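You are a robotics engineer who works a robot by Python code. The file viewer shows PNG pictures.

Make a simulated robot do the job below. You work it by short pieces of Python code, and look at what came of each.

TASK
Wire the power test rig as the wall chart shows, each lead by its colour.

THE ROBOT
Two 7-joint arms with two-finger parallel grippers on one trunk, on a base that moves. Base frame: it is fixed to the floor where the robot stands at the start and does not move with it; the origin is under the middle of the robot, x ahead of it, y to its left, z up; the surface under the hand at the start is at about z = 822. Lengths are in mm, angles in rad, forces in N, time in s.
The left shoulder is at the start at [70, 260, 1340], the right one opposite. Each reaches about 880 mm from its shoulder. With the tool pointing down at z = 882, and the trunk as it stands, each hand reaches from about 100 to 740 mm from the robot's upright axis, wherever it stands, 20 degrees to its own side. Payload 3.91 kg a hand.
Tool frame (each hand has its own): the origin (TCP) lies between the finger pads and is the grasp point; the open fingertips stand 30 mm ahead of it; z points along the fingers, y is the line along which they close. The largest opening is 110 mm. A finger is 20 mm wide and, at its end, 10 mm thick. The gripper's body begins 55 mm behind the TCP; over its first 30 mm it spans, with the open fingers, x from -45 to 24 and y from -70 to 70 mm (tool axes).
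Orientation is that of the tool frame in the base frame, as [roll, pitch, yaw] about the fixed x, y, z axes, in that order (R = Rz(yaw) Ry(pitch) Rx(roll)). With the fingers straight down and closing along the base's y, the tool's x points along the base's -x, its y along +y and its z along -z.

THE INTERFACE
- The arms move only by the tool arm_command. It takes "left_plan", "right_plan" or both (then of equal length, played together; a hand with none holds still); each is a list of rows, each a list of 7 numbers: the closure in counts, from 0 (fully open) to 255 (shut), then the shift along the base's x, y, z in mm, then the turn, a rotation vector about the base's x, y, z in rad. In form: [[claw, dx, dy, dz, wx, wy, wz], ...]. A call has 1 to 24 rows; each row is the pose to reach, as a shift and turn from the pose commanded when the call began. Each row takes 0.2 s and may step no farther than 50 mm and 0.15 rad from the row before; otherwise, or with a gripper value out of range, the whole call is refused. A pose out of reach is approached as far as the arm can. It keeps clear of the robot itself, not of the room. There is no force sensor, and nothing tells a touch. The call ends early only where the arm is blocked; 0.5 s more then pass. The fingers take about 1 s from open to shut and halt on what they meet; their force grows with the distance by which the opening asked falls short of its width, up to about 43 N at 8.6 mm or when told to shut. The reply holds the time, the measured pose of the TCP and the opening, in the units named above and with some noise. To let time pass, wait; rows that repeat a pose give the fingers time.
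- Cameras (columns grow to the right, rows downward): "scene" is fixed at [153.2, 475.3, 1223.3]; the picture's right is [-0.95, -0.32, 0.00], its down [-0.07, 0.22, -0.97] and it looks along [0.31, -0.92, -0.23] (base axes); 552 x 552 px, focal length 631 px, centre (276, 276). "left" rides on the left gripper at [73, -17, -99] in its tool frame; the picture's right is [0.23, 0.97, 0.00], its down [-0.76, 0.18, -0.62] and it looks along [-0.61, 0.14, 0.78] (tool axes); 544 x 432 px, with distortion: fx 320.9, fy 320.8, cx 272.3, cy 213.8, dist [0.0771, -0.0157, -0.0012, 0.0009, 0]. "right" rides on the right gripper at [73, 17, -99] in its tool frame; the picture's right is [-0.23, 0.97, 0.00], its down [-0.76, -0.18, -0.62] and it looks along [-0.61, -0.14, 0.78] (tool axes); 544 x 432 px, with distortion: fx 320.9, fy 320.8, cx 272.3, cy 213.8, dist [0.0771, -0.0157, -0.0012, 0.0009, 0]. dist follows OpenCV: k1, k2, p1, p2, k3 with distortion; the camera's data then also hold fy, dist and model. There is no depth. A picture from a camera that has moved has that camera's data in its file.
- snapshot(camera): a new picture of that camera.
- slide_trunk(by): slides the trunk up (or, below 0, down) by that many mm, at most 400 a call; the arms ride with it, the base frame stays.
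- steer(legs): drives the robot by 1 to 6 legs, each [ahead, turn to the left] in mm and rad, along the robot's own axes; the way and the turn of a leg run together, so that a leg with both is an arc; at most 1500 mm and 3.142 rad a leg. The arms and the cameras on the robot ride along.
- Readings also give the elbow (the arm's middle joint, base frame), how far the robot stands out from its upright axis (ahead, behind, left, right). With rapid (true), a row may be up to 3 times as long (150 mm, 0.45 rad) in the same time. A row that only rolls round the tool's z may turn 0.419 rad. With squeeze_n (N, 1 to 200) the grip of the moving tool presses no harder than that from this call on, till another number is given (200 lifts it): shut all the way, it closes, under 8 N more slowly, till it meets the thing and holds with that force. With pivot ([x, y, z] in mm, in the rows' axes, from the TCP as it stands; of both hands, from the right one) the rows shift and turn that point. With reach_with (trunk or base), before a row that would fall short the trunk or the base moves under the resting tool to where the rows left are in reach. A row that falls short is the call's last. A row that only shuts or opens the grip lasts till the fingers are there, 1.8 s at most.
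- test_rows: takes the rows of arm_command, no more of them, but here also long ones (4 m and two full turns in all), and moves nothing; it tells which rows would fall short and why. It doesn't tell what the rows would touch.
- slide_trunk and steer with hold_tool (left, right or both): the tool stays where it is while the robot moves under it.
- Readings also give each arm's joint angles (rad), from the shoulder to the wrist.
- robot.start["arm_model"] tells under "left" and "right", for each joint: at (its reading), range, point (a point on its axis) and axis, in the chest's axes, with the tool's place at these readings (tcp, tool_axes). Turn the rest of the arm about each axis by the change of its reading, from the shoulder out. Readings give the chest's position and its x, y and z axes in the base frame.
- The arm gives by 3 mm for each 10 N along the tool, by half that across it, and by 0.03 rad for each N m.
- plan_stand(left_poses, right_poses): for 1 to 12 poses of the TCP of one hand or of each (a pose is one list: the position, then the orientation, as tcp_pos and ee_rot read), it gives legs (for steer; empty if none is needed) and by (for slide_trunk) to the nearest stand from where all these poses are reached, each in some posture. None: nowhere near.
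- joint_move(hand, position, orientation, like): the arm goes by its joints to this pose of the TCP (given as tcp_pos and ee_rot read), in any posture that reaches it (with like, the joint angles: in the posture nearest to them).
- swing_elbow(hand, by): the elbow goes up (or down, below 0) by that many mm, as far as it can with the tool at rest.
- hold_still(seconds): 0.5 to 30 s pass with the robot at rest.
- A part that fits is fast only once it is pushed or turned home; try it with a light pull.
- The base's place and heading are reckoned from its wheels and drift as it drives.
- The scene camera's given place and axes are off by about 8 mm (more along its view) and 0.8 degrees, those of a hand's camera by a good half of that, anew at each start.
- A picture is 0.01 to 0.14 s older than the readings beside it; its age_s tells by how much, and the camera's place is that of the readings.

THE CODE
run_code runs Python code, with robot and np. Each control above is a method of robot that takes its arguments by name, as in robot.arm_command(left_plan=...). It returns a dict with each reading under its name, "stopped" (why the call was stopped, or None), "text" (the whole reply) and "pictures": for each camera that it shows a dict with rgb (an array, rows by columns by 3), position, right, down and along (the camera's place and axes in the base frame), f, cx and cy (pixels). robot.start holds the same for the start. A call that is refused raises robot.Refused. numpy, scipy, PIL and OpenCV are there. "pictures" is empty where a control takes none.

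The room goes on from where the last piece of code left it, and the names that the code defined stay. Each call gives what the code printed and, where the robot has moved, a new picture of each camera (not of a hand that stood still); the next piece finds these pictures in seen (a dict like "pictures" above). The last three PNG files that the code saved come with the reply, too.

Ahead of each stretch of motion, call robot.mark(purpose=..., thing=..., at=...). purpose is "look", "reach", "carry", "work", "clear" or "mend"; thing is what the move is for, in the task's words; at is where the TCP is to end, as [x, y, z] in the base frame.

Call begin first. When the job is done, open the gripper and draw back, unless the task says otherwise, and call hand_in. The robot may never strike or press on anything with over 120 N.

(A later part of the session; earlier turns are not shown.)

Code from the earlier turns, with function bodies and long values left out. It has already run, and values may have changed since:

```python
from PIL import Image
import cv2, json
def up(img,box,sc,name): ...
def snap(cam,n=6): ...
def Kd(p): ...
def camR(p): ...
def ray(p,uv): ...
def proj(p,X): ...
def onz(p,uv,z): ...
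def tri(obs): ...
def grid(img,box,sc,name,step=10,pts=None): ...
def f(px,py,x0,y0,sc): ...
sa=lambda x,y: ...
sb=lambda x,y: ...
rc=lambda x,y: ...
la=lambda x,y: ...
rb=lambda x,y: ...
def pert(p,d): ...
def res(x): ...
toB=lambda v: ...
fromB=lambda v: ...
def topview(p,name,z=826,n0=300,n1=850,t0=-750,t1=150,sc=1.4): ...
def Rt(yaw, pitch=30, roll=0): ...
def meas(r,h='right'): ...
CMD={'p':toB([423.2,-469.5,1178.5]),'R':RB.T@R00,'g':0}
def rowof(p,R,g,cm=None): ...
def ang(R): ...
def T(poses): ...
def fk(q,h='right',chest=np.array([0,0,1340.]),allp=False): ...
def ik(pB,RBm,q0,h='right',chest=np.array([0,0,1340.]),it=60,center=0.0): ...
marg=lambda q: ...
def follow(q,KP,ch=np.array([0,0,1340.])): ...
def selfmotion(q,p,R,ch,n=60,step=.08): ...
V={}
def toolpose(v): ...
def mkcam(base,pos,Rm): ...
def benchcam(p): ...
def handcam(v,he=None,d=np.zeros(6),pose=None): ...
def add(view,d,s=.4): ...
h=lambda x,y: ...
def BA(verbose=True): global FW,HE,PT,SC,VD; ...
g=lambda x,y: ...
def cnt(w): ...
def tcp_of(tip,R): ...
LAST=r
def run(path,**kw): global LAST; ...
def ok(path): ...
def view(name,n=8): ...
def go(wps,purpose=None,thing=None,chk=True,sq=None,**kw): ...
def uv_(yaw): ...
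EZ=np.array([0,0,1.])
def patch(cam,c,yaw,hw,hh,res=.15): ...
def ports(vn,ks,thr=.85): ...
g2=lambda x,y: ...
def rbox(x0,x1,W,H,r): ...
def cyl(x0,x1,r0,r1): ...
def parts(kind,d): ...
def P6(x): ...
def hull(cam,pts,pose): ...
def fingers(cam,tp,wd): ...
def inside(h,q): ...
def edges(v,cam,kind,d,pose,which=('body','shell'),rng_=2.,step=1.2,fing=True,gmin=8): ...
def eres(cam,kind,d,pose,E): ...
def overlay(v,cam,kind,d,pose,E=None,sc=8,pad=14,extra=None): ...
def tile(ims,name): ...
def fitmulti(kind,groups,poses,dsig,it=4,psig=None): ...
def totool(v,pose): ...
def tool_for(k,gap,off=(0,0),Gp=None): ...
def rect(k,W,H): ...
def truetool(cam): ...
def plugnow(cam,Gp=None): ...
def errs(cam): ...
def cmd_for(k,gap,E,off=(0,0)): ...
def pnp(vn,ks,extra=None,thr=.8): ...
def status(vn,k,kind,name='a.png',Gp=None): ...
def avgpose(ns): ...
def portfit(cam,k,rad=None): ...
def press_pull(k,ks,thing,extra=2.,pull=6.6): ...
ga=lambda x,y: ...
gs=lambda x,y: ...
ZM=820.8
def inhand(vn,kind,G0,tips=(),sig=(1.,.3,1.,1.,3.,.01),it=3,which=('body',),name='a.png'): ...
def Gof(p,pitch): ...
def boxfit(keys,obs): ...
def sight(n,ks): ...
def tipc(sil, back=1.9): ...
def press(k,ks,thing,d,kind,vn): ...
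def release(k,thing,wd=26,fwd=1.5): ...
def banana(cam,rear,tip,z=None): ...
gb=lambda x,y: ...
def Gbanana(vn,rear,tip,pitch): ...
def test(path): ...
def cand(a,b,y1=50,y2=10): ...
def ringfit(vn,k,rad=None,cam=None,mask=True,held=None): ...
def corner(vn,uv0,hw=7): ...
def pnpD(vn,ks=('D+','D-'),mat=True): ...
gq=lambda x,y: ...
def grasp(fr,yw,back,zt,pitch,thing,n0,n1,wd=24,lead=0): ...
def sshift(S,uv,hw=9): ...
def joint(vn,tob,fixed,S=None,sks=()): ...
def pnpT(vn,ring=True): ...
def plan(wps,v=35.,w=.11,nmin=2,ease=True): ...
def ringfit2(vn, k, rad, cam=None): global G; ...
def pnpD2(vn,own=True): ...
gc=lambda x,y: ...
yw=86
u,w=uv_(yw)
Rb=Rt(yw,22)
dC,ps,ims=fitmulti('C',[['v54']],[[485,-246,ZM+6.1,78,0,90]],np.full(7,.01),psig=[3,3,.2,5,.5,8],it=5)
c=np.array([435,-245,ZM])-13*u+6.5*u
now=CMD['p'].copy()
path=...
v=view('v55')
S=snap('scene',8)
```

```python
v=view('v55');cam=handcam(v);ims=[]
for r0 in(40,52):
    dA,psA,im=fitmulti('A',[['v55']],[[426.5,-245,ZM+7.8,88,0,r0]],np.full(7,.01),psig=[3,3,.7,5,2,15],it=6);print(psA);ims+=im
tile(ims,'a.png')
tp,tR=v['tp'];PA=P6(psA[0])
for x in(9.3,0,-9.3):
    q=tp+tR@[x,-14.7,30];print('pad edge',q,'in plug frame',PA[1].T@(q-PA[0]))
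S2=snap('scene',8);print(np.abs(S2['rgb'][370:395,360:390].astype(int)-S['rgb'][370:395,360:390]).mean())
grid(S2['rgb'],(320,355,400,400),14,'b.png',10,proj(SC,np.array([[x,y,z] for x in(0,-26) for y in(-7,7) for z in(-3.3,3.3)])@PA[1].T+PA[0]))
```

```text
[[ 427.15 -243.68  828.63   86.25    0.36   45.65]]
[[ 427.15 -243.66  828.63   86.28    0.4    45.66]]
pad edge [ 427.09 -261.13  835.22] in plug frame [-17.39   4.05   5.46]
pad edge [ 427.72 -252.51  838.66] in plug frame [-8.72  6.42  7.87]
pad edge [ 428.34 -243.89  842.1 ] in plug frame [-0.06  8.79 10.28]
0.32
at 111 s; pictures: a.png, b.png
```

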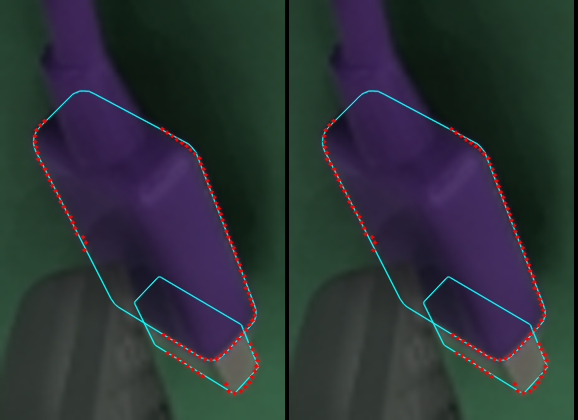

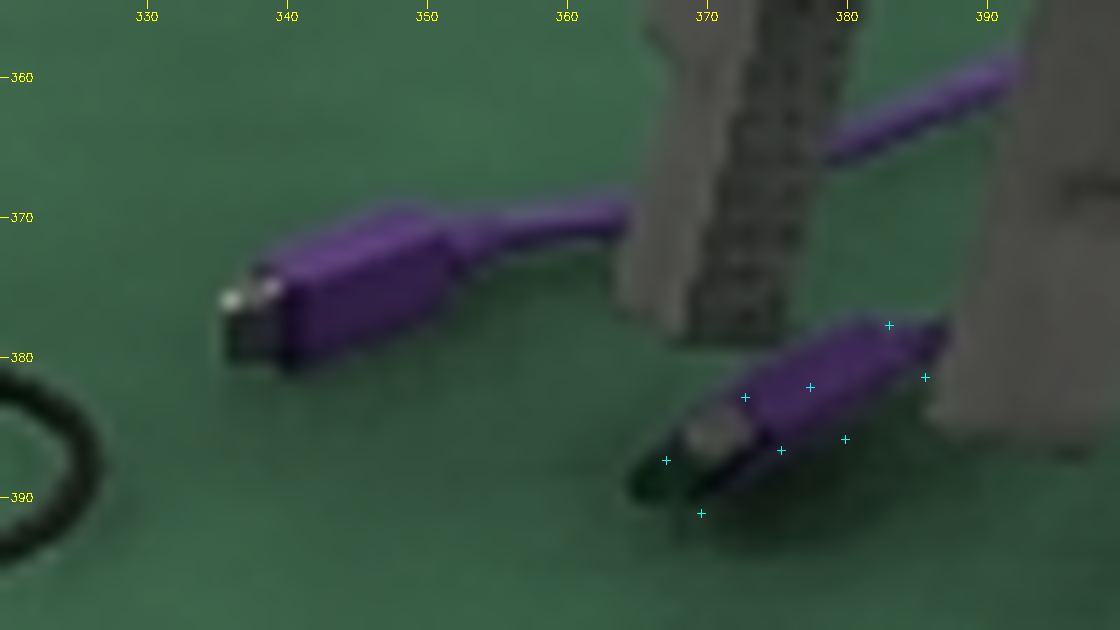

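```python
now=CMD['p'].copy()
path=[(now+w*a+EZ*b,Rb,CMD['g']) for a,b in[(1.5,-1),(3.5,-2.5),(5.5,-4),(7,-5.4),(7.5,-6.2),(7.5,-6.2),(5,-3),(0,-1),(-6,-1)]]
ok(path);robot.mark(purpose='work',thing='purple USB-A plug',at=list(map(float,fromB(path[-1][0]))))
run(path)
v=view('v56');cam=handcam(v)
grid(v['rgb'],(120,60,400,240),4.5,'a.png',10)
S=snap('scene',8);grid(S['rgb'],(320,355,400,400),14,'b.png',10)
```

```text
t 113.6 tcp [ 417.36 -260.86  864.5 ] err [-0.44  0.72 -0.42] ang [85.85 21.66  0.08] w 29.4 q [ 0.27  1.21 -1.2   1.82 -0.48 -0.24  0.62]
at 114 s; pictures: scene, right, a.png, b.png
```

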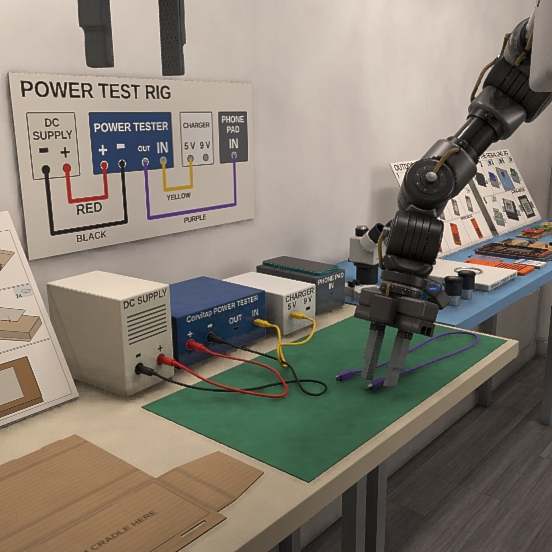

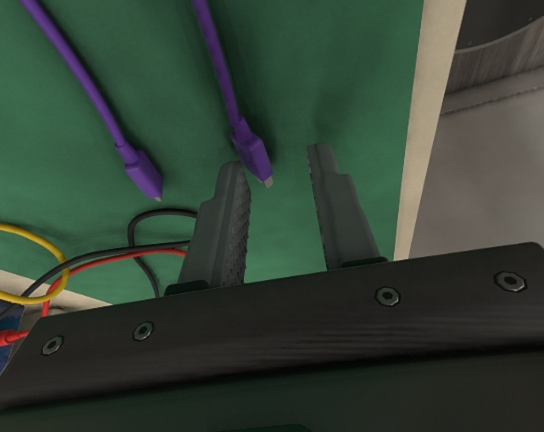

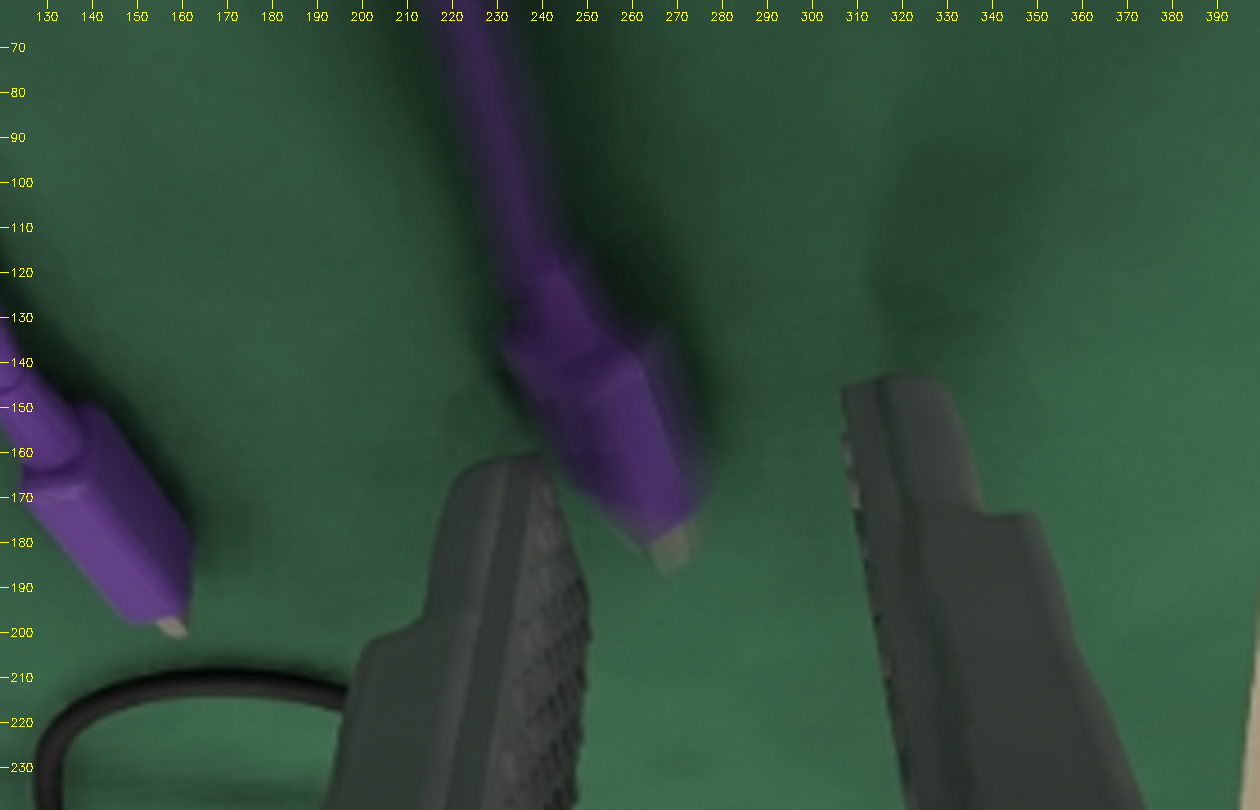

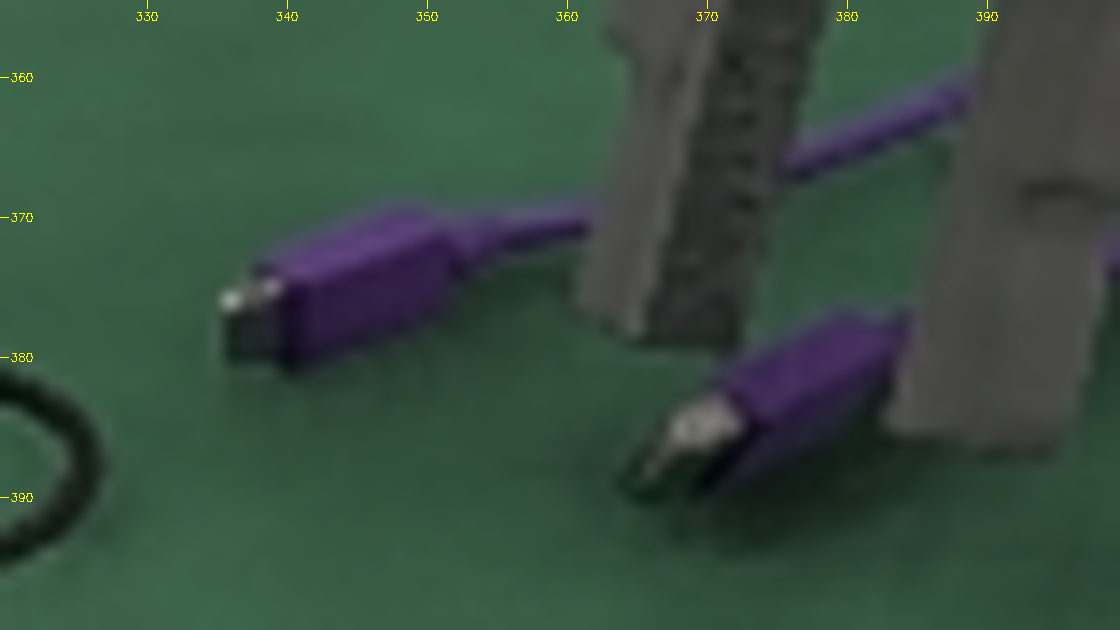

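```python
p_reply=LAST['pictures']['right']
v=view('v56');cam=handcam(v);ims=[]
for r0 in(50,65,80):
    dA,psA,im=fitmulti('A',[['v56']],[[427.5+(r0-45)*.12,-244,ZM+7.9,86,0,r0]],np.full(7,.01),psig=[3,3,.7,5,2,15],it=6);print(psA);ims+=im
tile(ims,'a.png')
tp,tR=v['tp'];PA=P6(psA[0]);q=tp+tR@[9.3,-14.7,30];print('pad corner',q,PA[1].T@(q-PA[0]))
tile([cv2.resize(x[100:210,200:330],None,fx=4.5,fy=4.5,interpolation=cv2.INTER_CUBIC) for x in(p_reply['rgb'],v['rgb'])],'b.png')
S=snap('scene',8);grid(S['rgb'],(320,320,500,400),7,'c.png',10)
```

```text
Traceback (most recent call last):
  File "code96", line 2, in <module>
    p_reply=LAST['pictures']['right']
            ~~~~~~~~~~~~~~~~^^^^^^^^^
KeyError: 'right'
at 114 s; pictures: none, as the robot has not moved
```

```python
v=view('v56');cam=handcam(v);ims=[]
for r0 in(50,65,80):
    dA,psA,im=fitmulti('A',[['v56']],[[427.5+(r0-45)*.12,-244,ZM+7.9,86,0,r0]],np.full(7,.01),psig=[3,3,.7,5,2,15],it=6);print(psA);ims+=im
tile(ims,'a.png')
tp,tR=v['tp'];PA=P6(psA[0]);q=tp+tR@[9.3,-14.7,30];print('pad corner',q,PA[1].T@(q-PA[0]))
tile([cv2.resize(x[100:210,200:330],None,fx=4.5,fy=4.5,interpolation=cv2.INTER_CUBIC) for x in(seen['right']['rgb'],v['rgb'])],'b.png')
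S=snap('scene',8);grid(S['rgb'],(320,320,500,400),7,'c.png',10)
```

```text
[[ 429.22 -243.94  828.94   86.33   -0.1    52.45]]
[[ 429.23 -243.93  828.93   86.34   -0.09   52.47]]
[[ 430.78 -243.81  829.41   86.41    3.68   80.2 ]]
pad corner [ 432.87 -260.    833.23] [-15.75   4.24   3.87]
at 114 s; pictures: a.png, b.png, c.png
```

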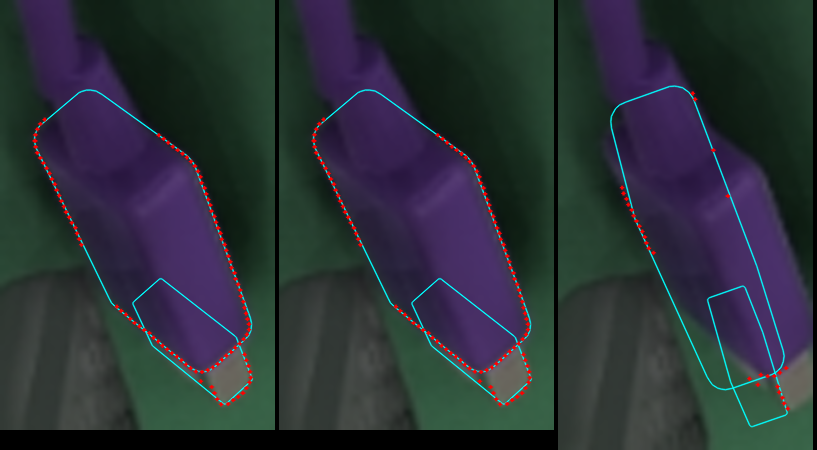

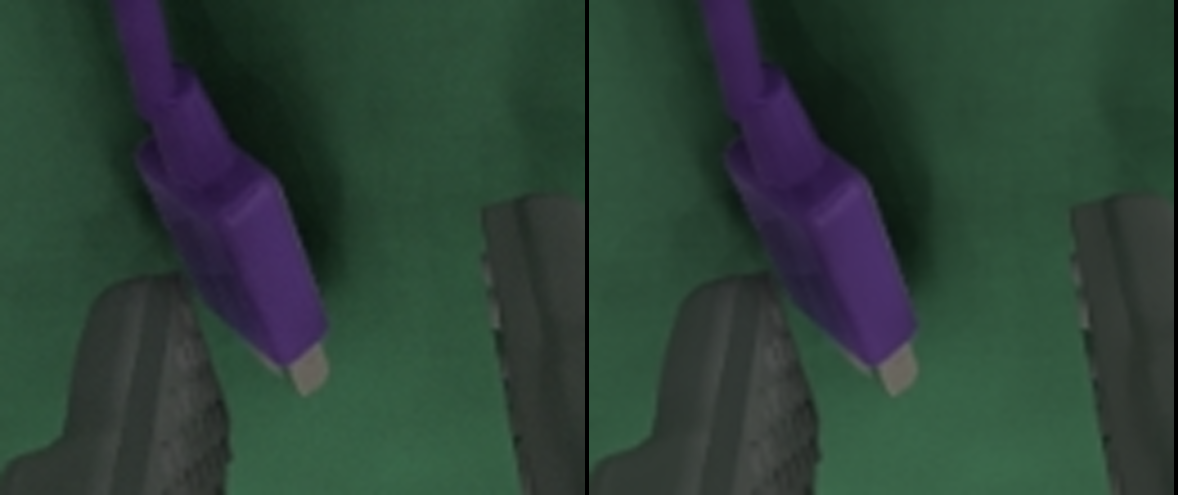

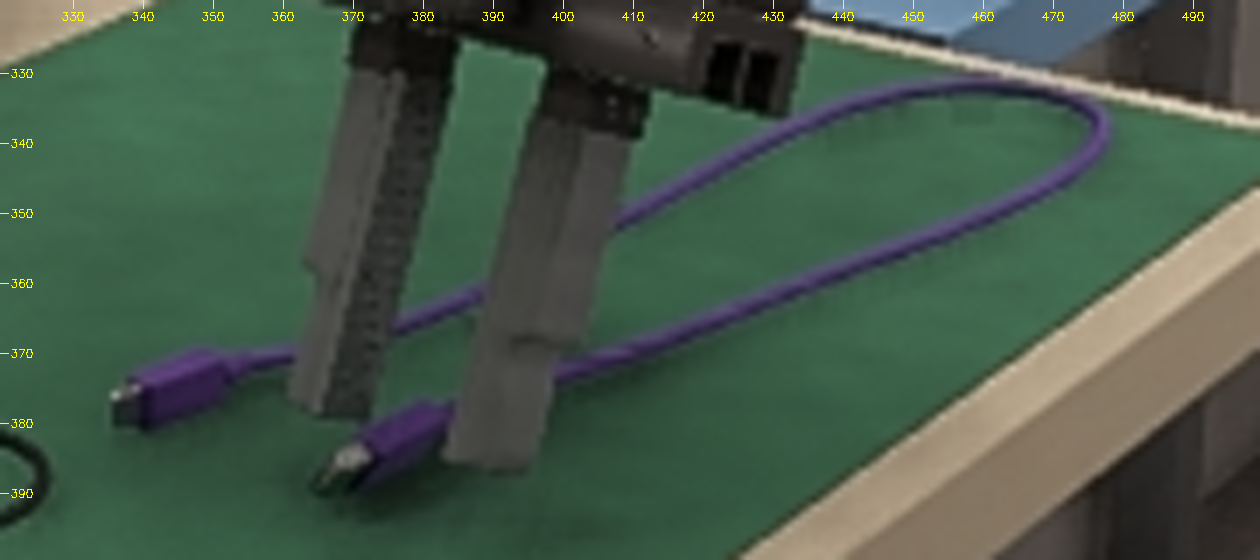

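```python
yw=86.3;u,w=uv_(yw)
frA=np.array([423.6,-243.6,ZM])      # front centre once flat
def by_corner(lat,along,h,wd,roll=0,side=-1,pitch=22):
    R=Rt(yw,pitch,roll);q=frA+w*lat+u*along+EZ*h
    return q-R@np.array([9.3,side*wd/2,30]),R,cnt(wd)
tpn,tRn=V['v56']['tp'];q=CMD['p']+CMD['R']@[9.3,-14.7,30];print('corner now',(q-frA)@w,(q-frA)@u,q[2]-ZM)
press_=[by_corner(*a) for a in[(-9.5,-19,13,29.4),(-7,-22.5,12.5,29.4),(-4,-23,11,23),(-2.3,-23,9,23),(-2.3,-23,7.6,23),(-2.3,-23,7.6,23)]]
ok(press_);robot.mark(purpose='work',thing='purple USB-A plug',at=list(map(float,fromB(press_[-1][0]))))
run(press_)
v=view('v57',5);cam=handcam(v)
dA,psA,im=fitmulti('A',[['v57']],[[423.6,-243.6,ZM+4.2,86,0,3]],np.full(7,.01),psig=[3,3,.7,5,2,15],it=6);print(psA)
tile(im+[cv2.resize(v['rgb'][100:210,200:330],None,fx=5,fy=5,interpolation=cv2.INTER_CUBIC)],'a.png')
S=snap('scene',8);grid(S['rgb'],(320,355,400,400),14,'b.png',10)
```

```text
corner now -10.087418614544491 -15.777209346252008 12.816158681231968
t 115.2 tcp [ 411.8  -268.37  860.7 ] err [-0.96  0.19  1.  ] ang [86.12 21.94  0.03] w 22.9 q [ 0.25  1.22 -1.2   1.81 -0.46 -0.23  0.6 ]
[[ 421.25 -244.31  824.53   91.19   -0.59    4.67]]
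at 115 s; pictures: scene, right, a.png, b.png
```

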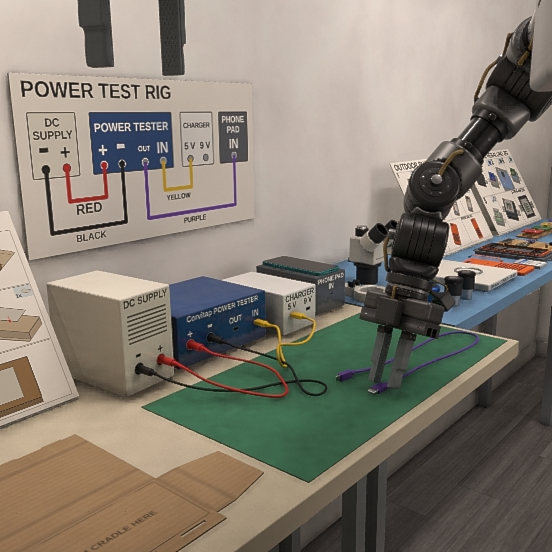

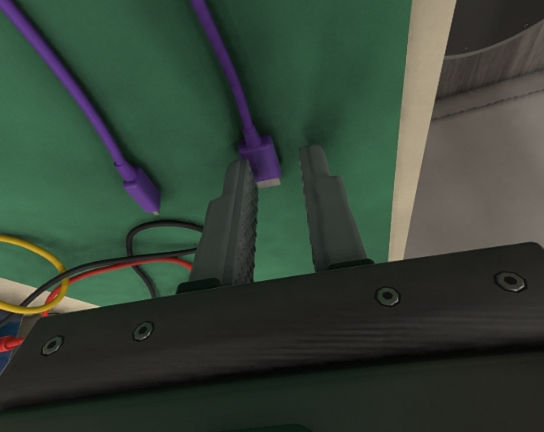

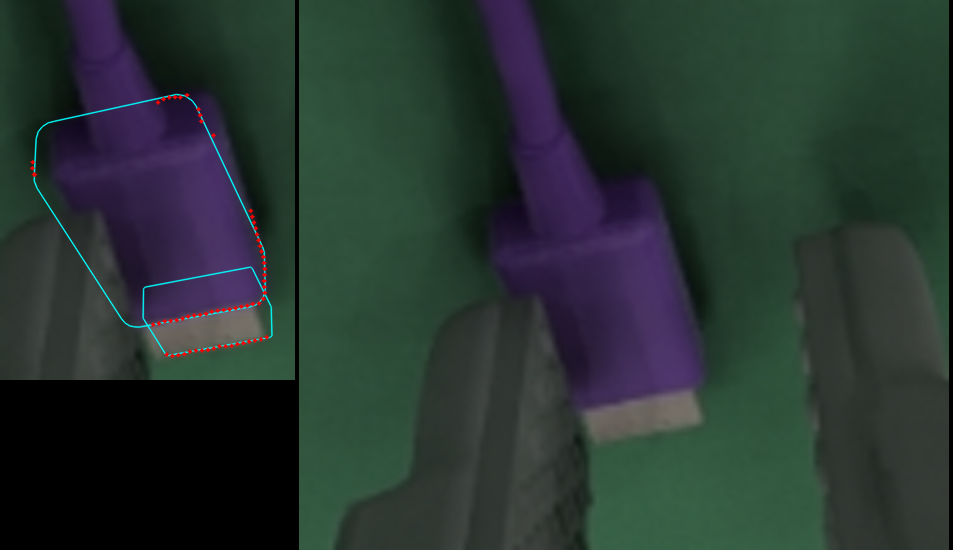

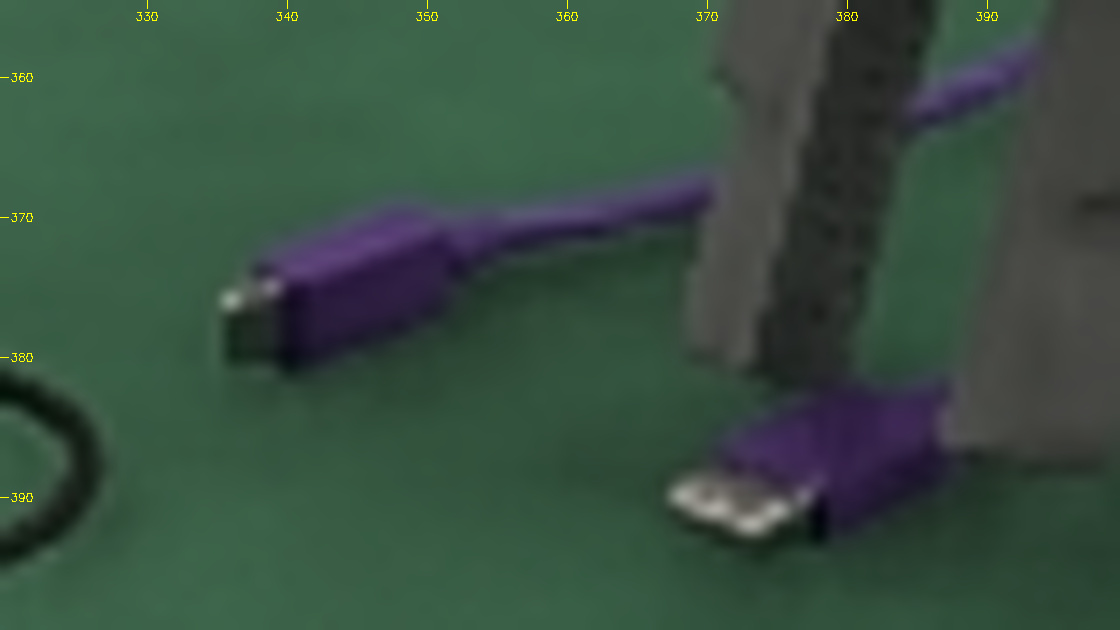

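```python
dA,psA,im=fitmulti('A',[['v57']],[[421.8,-244.3,ZM+4.0,85,0,1]],np.full(7,.01),psig=[2,3,.3,2,1,5],it=5);print(psA)
tile(im,'a.png');tp,tR=V['v57']['tp'];PA=P6(psA[0]);q=tp+tR@[9.3,-11.45,30];print('pad corner',q,PA[1].T@(q-PA[0]),'tool err',tp-CMD['p'])
```

```text
[[ 421.58 -244.68  824.78   85.45   -1.01    1.02]]
pad corner [ 423.95 -266.52  829.72] [-21.67  -4.01   4.63] tool err [-0.42  0.27  1.33]
at 115 s; pictures: a.png
```

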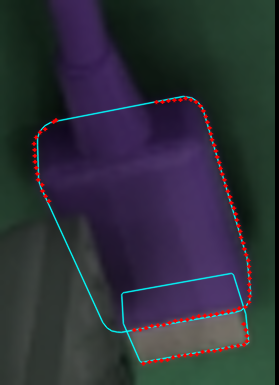

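```python
frA=np.array([421.6,-244.7,ZM]);yw=85.6;u,w=uv_(yw)
r1=by_corner(-10.6,-22,9.0,23,roll=1)
Rf=Rt(yw,22,3);pf=tcp_of(frA-13.8*u+EZ*4.6-w*.2,Rf)
path=[r1,(pf,Rf,cnt(23)),(pf,Rf,255)]
ok(path);robot.mark(purpose='reach',thing='purple USB-A plug',at=list(map(float,fromB(pf))))
run(path)
v=view('v58',6);cam=handcam(v)
Image.fromarray(np.hstack([cv2.resize(V[n]['rgb'][120:220,235:315],None,fx=8,fy=8,interpolation=cv2.INTER_CUBIC) for n in('v5','v58')])).save('a.png')
S=snap('scene',8);grid(S['rgb'],(320,355,400,400),14,'b.png',10)
```

```text
t 116.4 tcp [ 422.26 -269.9   854.1 ] err [ 0.93 -0.11  0.92] ang [85.66 21.86  2.74] w 6.5 q [ 0.28  1.19 -1.2   1.75 -0.53 -0.17  0.62]
at 116 s; pictures: scene, right, a.png, b.png
```

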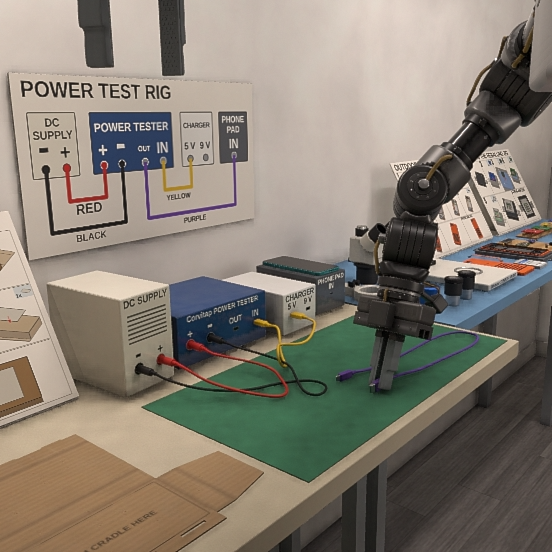

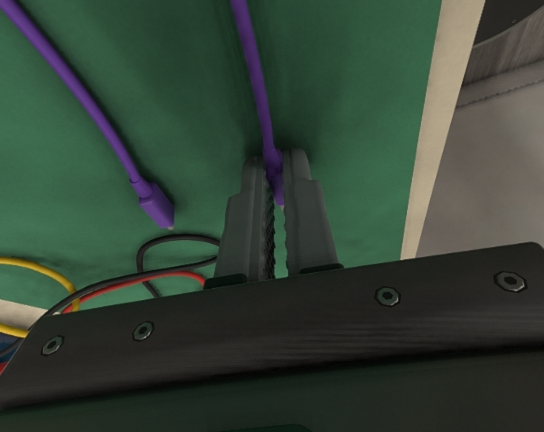

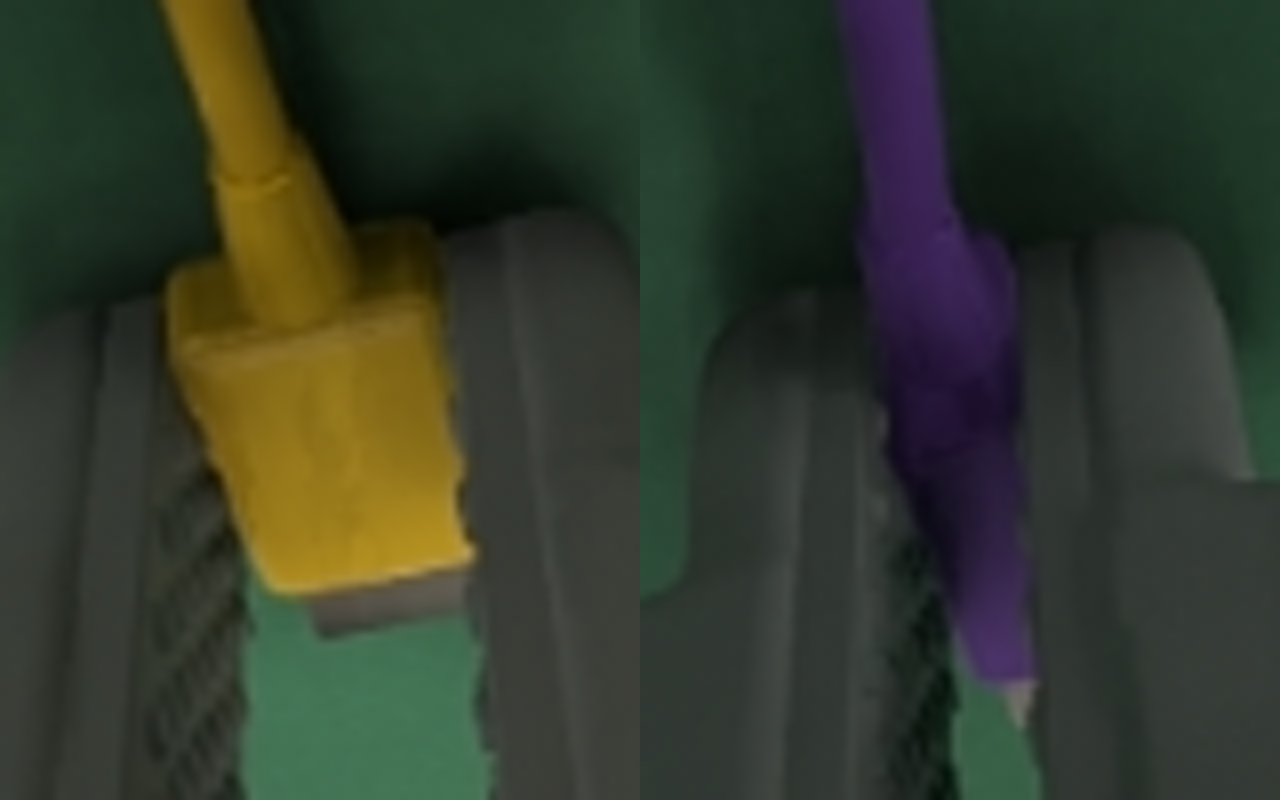

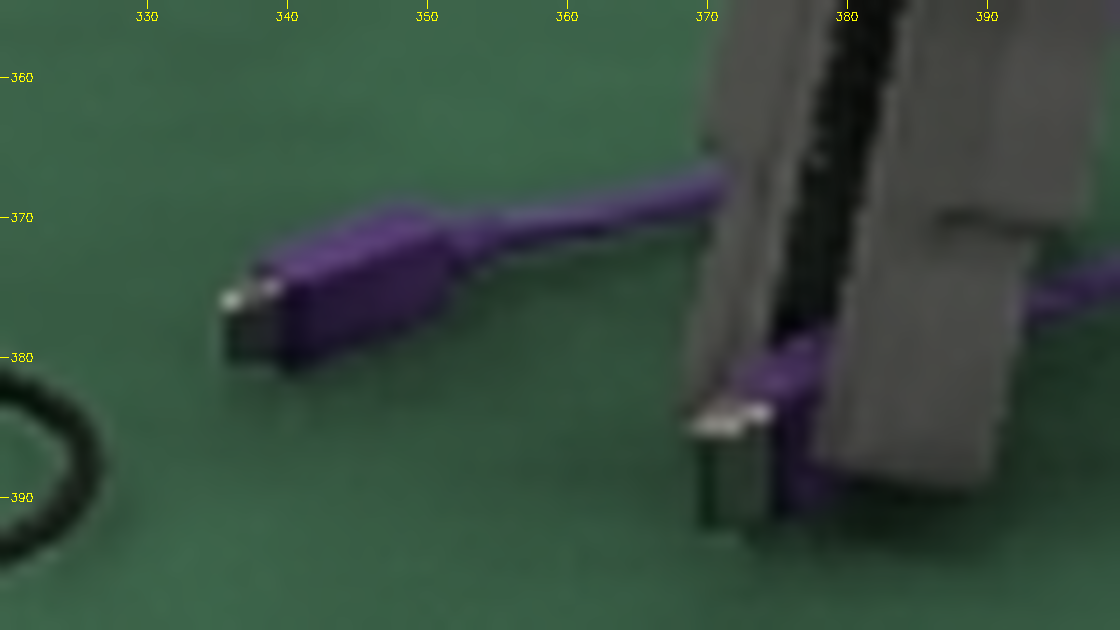

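```python
yw=85.6;u,w=uv_(yw)
frA=np.array([422.6,-244.7,ZM])   # upright, centred in the grip
pre=[(CMD['p'],CMD['R'],cnt(23))]*2
path=pre+[by_corner(a,-21.5,h,23,side=1) for a,h in[(9,5.5),(5.5,9),(3.5,9.2),(1.5,10),(-.5,11.2),(-2.5,12),(-4.5,12.3),(-6.3,11.3),(-7.5,9.6),(-8,8.4),(-8,7.9)]]
ok(path);robot.mark(purpose='mend',thing='purple USB-A plug',at=list(map(float,fromB(path[-1][0]))))
run(path)
v=view('v59',5);cam=handcam(v)
dA,psA,im=fitmulti('A',[['v59']],[[434.5,-245,ZM+4.0,84,0,0]],np.full(7,.01),psig=[3,3,.3,4,1,6],it=6);print(psA)
tile(im+[cv2.resize(v['rgb'][100:210,220:350],None,fx=6,fy=6,interpolation=cv2.INTER_CUBIC)],'a.png')
S=snap('scene',8);grid(S['rgb'],(320,355,400,400),14,'b.png',10)
```

```text
t 119.6 tcp [ 439.5  -270.95  860.3 ] err [-0.69 -0.71  0.3 ] ang [85.61 22.12  0.19] w 22.8 q [ 0.29  1.2  -1.18  1.74 -0.52 -0.17  0.6 ]
[[ 433.91 -241.62  824.8    81.33   -0.5    -6.85]]
at 120 s; pictures: scene, right, a.png, b.png
```

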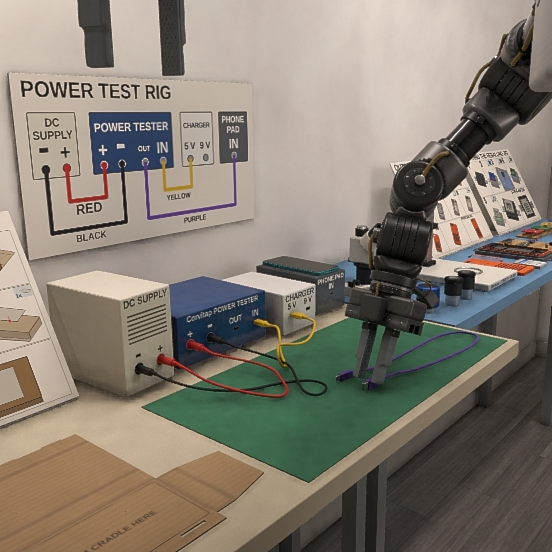

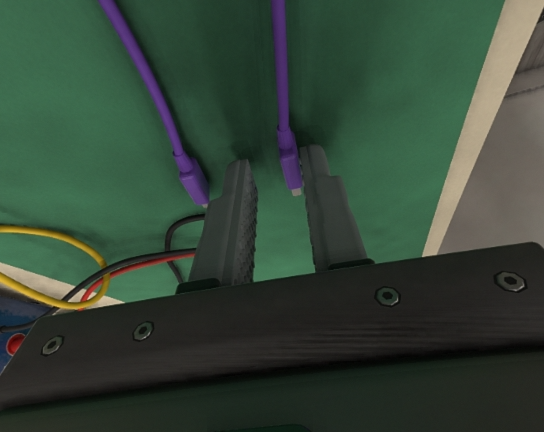

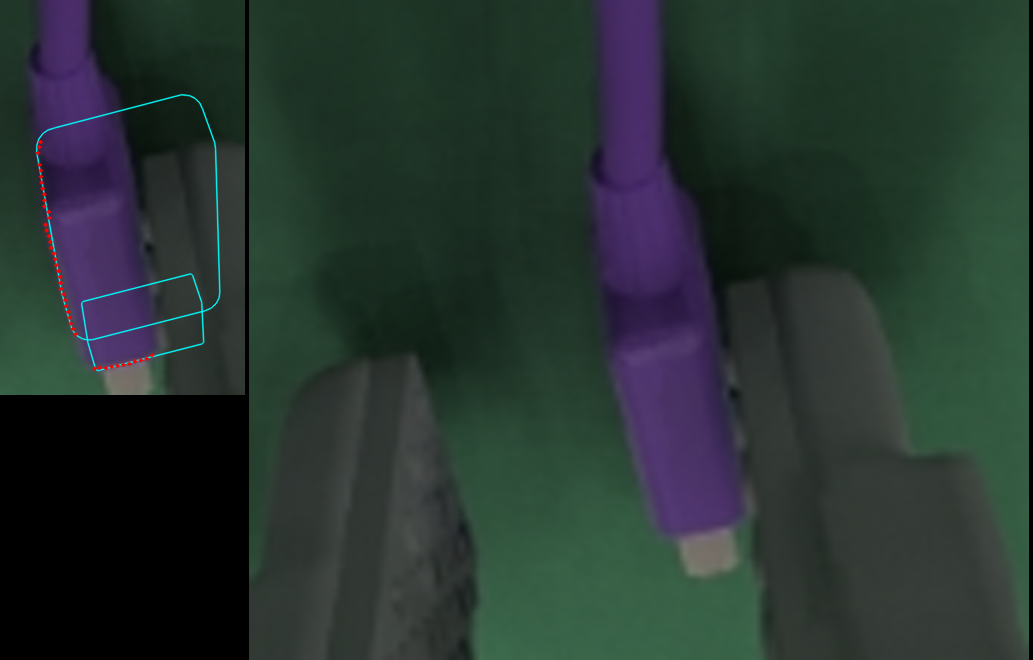

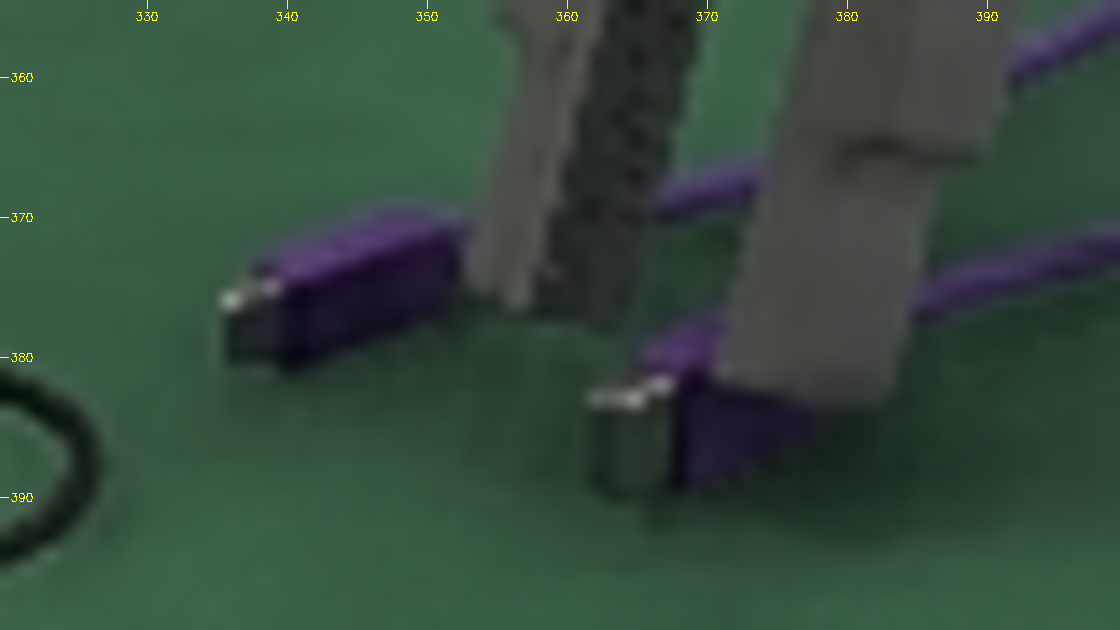

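```python
dA,psA,im=fitmulti('A',[['v59']],[[434.5,-245,ZM+7.85,85.5,0,90]],np.full(7,.01),psig=[3,3,.3,4,1,4],it=6);print(psA)
frA=np.r_[psA[0][:2],ZM];yw=86.;u,w=uv_(yw)
q=CMD['p']+CMD['R']@[9.3,-11.5,30];print('north corner',(q-frA)@w,(q-frA)@u,q[2]-ZM)
path=[by_corner(a,al,h,23) for a,al,h in[(-13,-19,9.5),(-7.5,-17,10),(-4.7,-16,9.6),(-2.7,-16,10.4),(-.7,-16,11.5),(1.3,-16,12.6),(3.3,-16,13.4),(5.3,-16,13.7),(7.3,-16,13.6)]]
ok(path);robot.mark(purpose='mend',thing='purple USB-A plug',at=list(map(float,fromB(path[-1][0]))))
run(path)
v=view('v60',5);cam=handcam(v)
dA,psA,im=fitmulti('A',[['v60']],[[frA[0]-7.8,frA[1]+1,ZM+7.8,86,0,46]],np.full(7,.01),psig=[3,3,.7,4,1,15],it=6);print(psA)
tile(im+[cv2.resize(v['rgb'][100:210,200:330],None,fx=6,fy=6,interpolation=cv2.INTER_CUBIC)],'a.png')
```

```text
[[ 435.74 -246.93  828.65   83.97    0.4    92.98]]
north corner -17.585349119458474 -20.410644801818588 7.899999999999977
t 121.7 tcp [ 414.44 -264.67  865.3 ] err [-1.24 -0.49 -0.4 ] ang [86.06 22.    0.03] w 22.8 q [ 0.25  1.22 -1.19  1.83 -0.48 -0.24  0.61]
[[ 426.95 -244.33  828.28   83.72    0.06   38.58]]
at 122 s; pictures: scene, right, a.png
```

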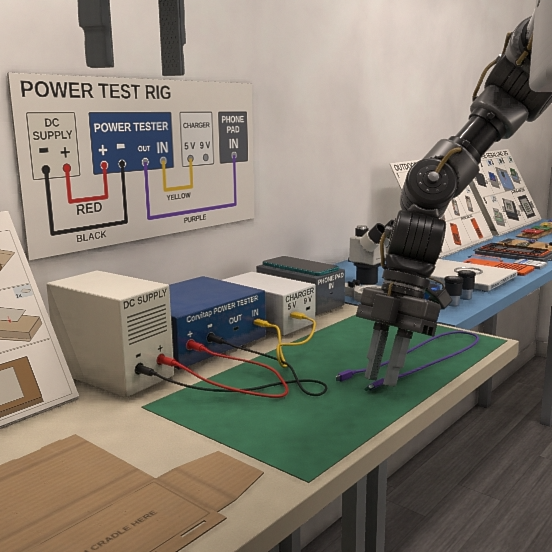

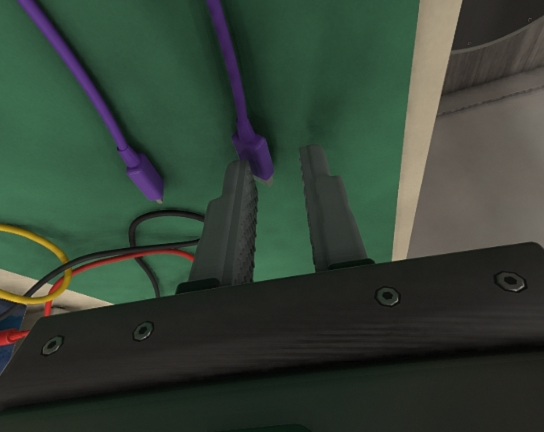

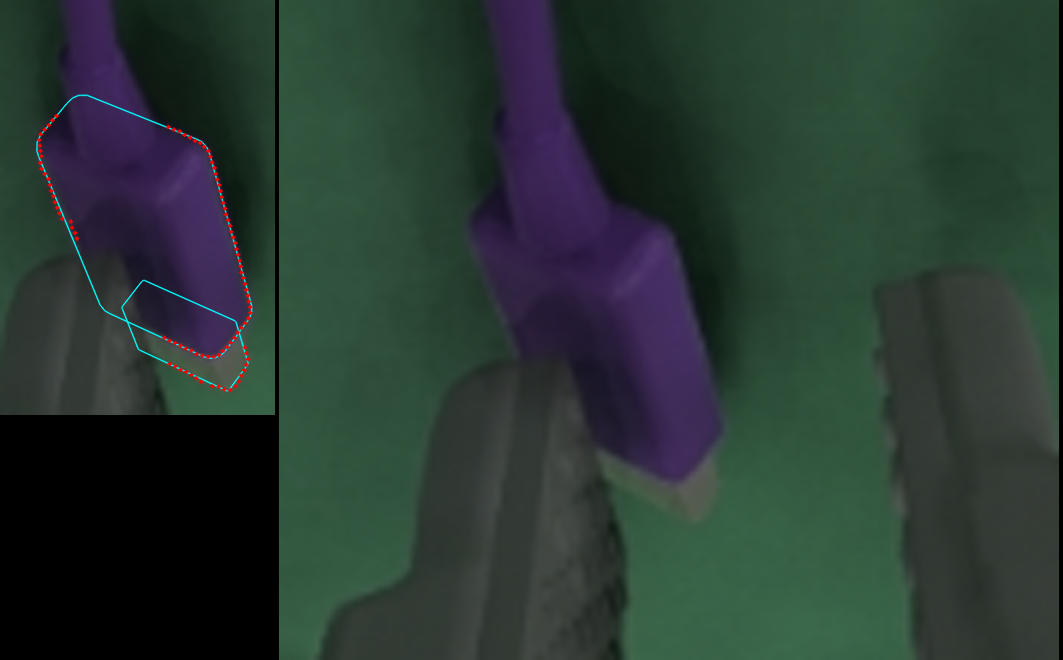

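```python
tp,tR=V['v60']['tp'];PA=P6(psA[0]);q=tp+tR@[9.3,-11.4,30];print('pad corner',q,PA[1].T@(q-PA[0]),'tool err',tp-CMD['p'])
frA=np.array([421.3,-244.5,ZM]);yw=85;u,w=uv_(yw)
def by_mid(lat,along,h,wd,roll=0,pitch=22):
    R=Rt(yw,pitch,roll);q=frA+w*lat+u*along+EZ*h
    return q-R@np.array([9.3,0,30]),R,cnt(wd)
path=[by_corner(-4.5,-19.5,12.8,23),by_corner(-3.5,-22,11.5,23),by_corner(-3,-22.5,9.8,23)]+[by_mid(8,-22.5,9.2,14),by_mid(7,-22.5,9.0,6),by_mid(6,-22.5,9,6),by_mid(4,-22.5,9,6),by_mid(2,-22.5,9,6),by_mid(0.3,-22.5,9,6)]
ok(path);robot.mark(purpose='mend',thing='purple USB-A plug',at=list(map(float,fromB(path[-1][0]))))
run(path)
v=view('v61',5);v=view('v61',5);cam=handcam(v)
tile([cv2.resize(v['rgb'][100:210,220:330],None,fx=8,fy=8,interpolation=cv2.INTER_CUBIC)],'a.png')
S=snap('scene',8);grid(S['rgb'],(320,355,400,400),14,'b.png',10)
```

```text
pad corner [ 426.56 -262.73  833.99] [-18.32   2.3    5.49] tool err [-0.68 -0.35 -0.41]
t 124.3 tcp [ 417.63 -268.48  863.1 ] err [-1.18  1.02  2.  ] ang [85.26 22.06  0.19] w 4.9 q [ 0.24  1.21 -1.18  1.8  -0.47 -0.22  0.61]
at 124 s; pictures: scene, right, a.png, b.png
```

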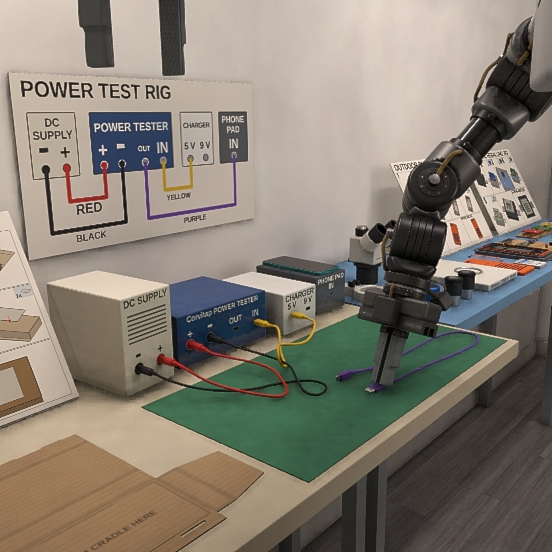

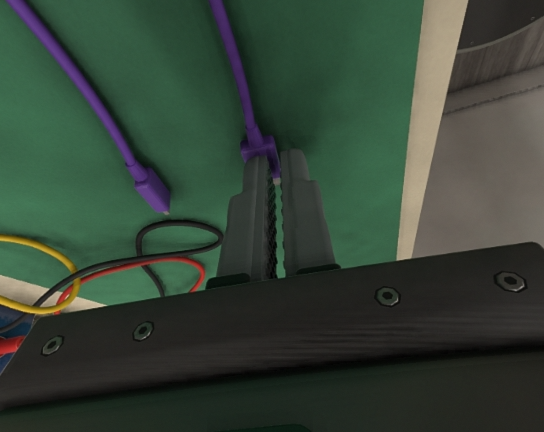

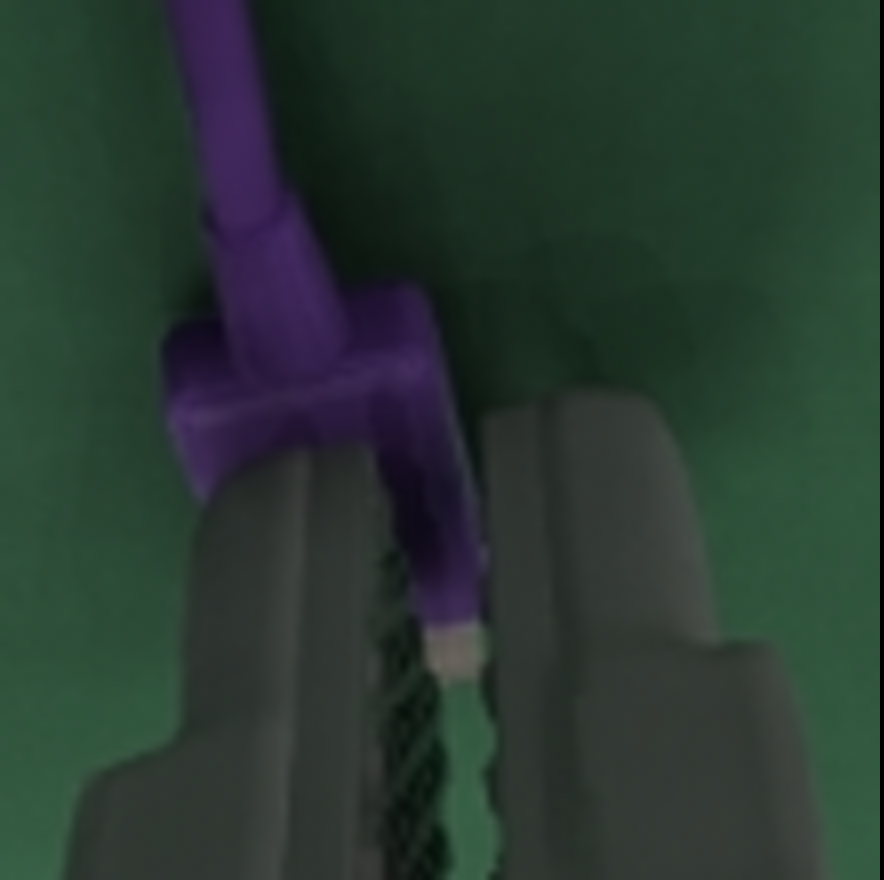

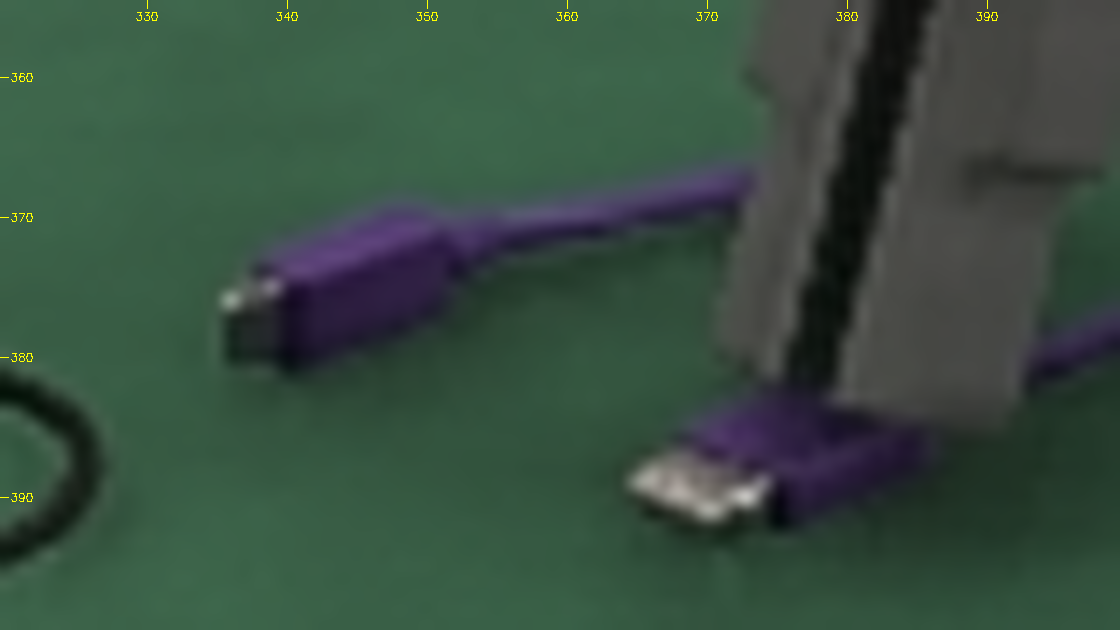

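```python
cam=handcam(v)
dA,psA,im=fitmulti('A',[['v61']],[[427.5,-244.3,ZM+4.0,83,0,1]],np.full(7,.01),psig=[3,3,.3,4,1,6],it=6);print(psA)
tp,tR=V['v61']['tp'];PA=P6(psA[0])
for s_ in(-1,1):
    q=tp+tR@[9.3,s_*2.45,30];print('pad corner',q,PA[1].T@(q-PA[0]))
print('tool err',tp-CMD['p'],'cmd corner h',(CMD['p']+CMD['R']@[9.3,0,30])[2]-ZM)
tile(im,'a.png')
for n in('v13','v31','v40','v47','v57','v58','v61'):
    tp_,tR_=toolpose(V[n]);c_=V[n]['cmd'];print(n,'corner h true',((tp_+tR_@[9.3,0,30])[2]-ZM).round(2),'cmd',((c_['p']+c_['R']@[9.3,0,30])[2]-ZM).round(2))
```

```text
[[ 427.26 -244.69  824.9    82.92   -2.64    1.16]]
pad corner [ 420.55 -266.    830.41] [-22.21   4.13   4.41]
pad corner [ 415.66 -265.6   830.42] [-22.41   9.02   4.31]
tool err [-0.83  1.04  0.61] cmd corner h 9.0
v13 corner h true 1.13 cmd 0.92
v31 corner h true 1.34 cmd 1.19
v40 corner h true 0.55 cmd 1.62
v47 corner h true 2.67 cmd 1.53
v57 corner h true 8.92 cmd 7.6
v58 corner h true 1.34 cmd 1.12
v61 corner h true 9.61 cmd 9.0
at 124 s; pictures: a.png
```

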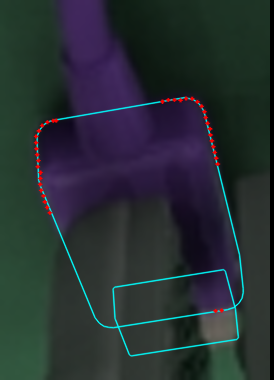

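```python
q=CMD['p']+CMD['R']@[9.3,-3,30];R_=CMD['R'].copy();u,w=uv_(85)
def keep(wd_hand,wd_cmd): return (q-R_@np.array([9.3,-wd_hand/2,30]),R_,cnt(wd_cmd))
path=[keep(8,13),keep(14,20),keep(21,26),keep(26,26)]
ok(path);robot.mark(purpose='mend',thing='purple USB-A plug',at=list(map(float,fromB(path[-1][0]))))
run(path)
v=view('v62',4);v=view('v62',5);cam=handcam(v);ims=[]
dA,psA,im=fitmulti('A',[['v62']],[[427.5,-244.5,ZM+4.1,83,0,2]],np.full(7,.01),psig=[3,3,.3,4,1,6],it=6);print(psA)
tp,tR=V['v62']['tp'];PA=P6(psA[0]);qq=tp+tR@[9.3,-LAST['right_gripper_width']/2,30];print('pad corner',qq,PA[1].T@(qq-PA[0]),'tool err',tp-CMD['p'])
tile(im+[cv2.resize(v['rgb'][100:210,200:330],None,fx=6,fy=6,interpolation=cv2.INTER_CUBIC)],'a.png')
```

```text
t 125.9 tcp [ 408.85 -268.23  860.1 ] err [-0.    0.39 -1.  ] ang [85.23 21.89 -0.03] w 25.9 q [ 0.23  1.22 -1.19  1.83 -0.44 -0.24  0.61]
[[ 429.06 -246.8   824.73   78.82   -3.04   -0.1 ]]
pad corner [ 422.2  -266.53  829.17] [-20.89   2.9    3.34] tool err [ 0.21  0.63 -0.63]
at 126 s; pictures: scene, right, a.png
```

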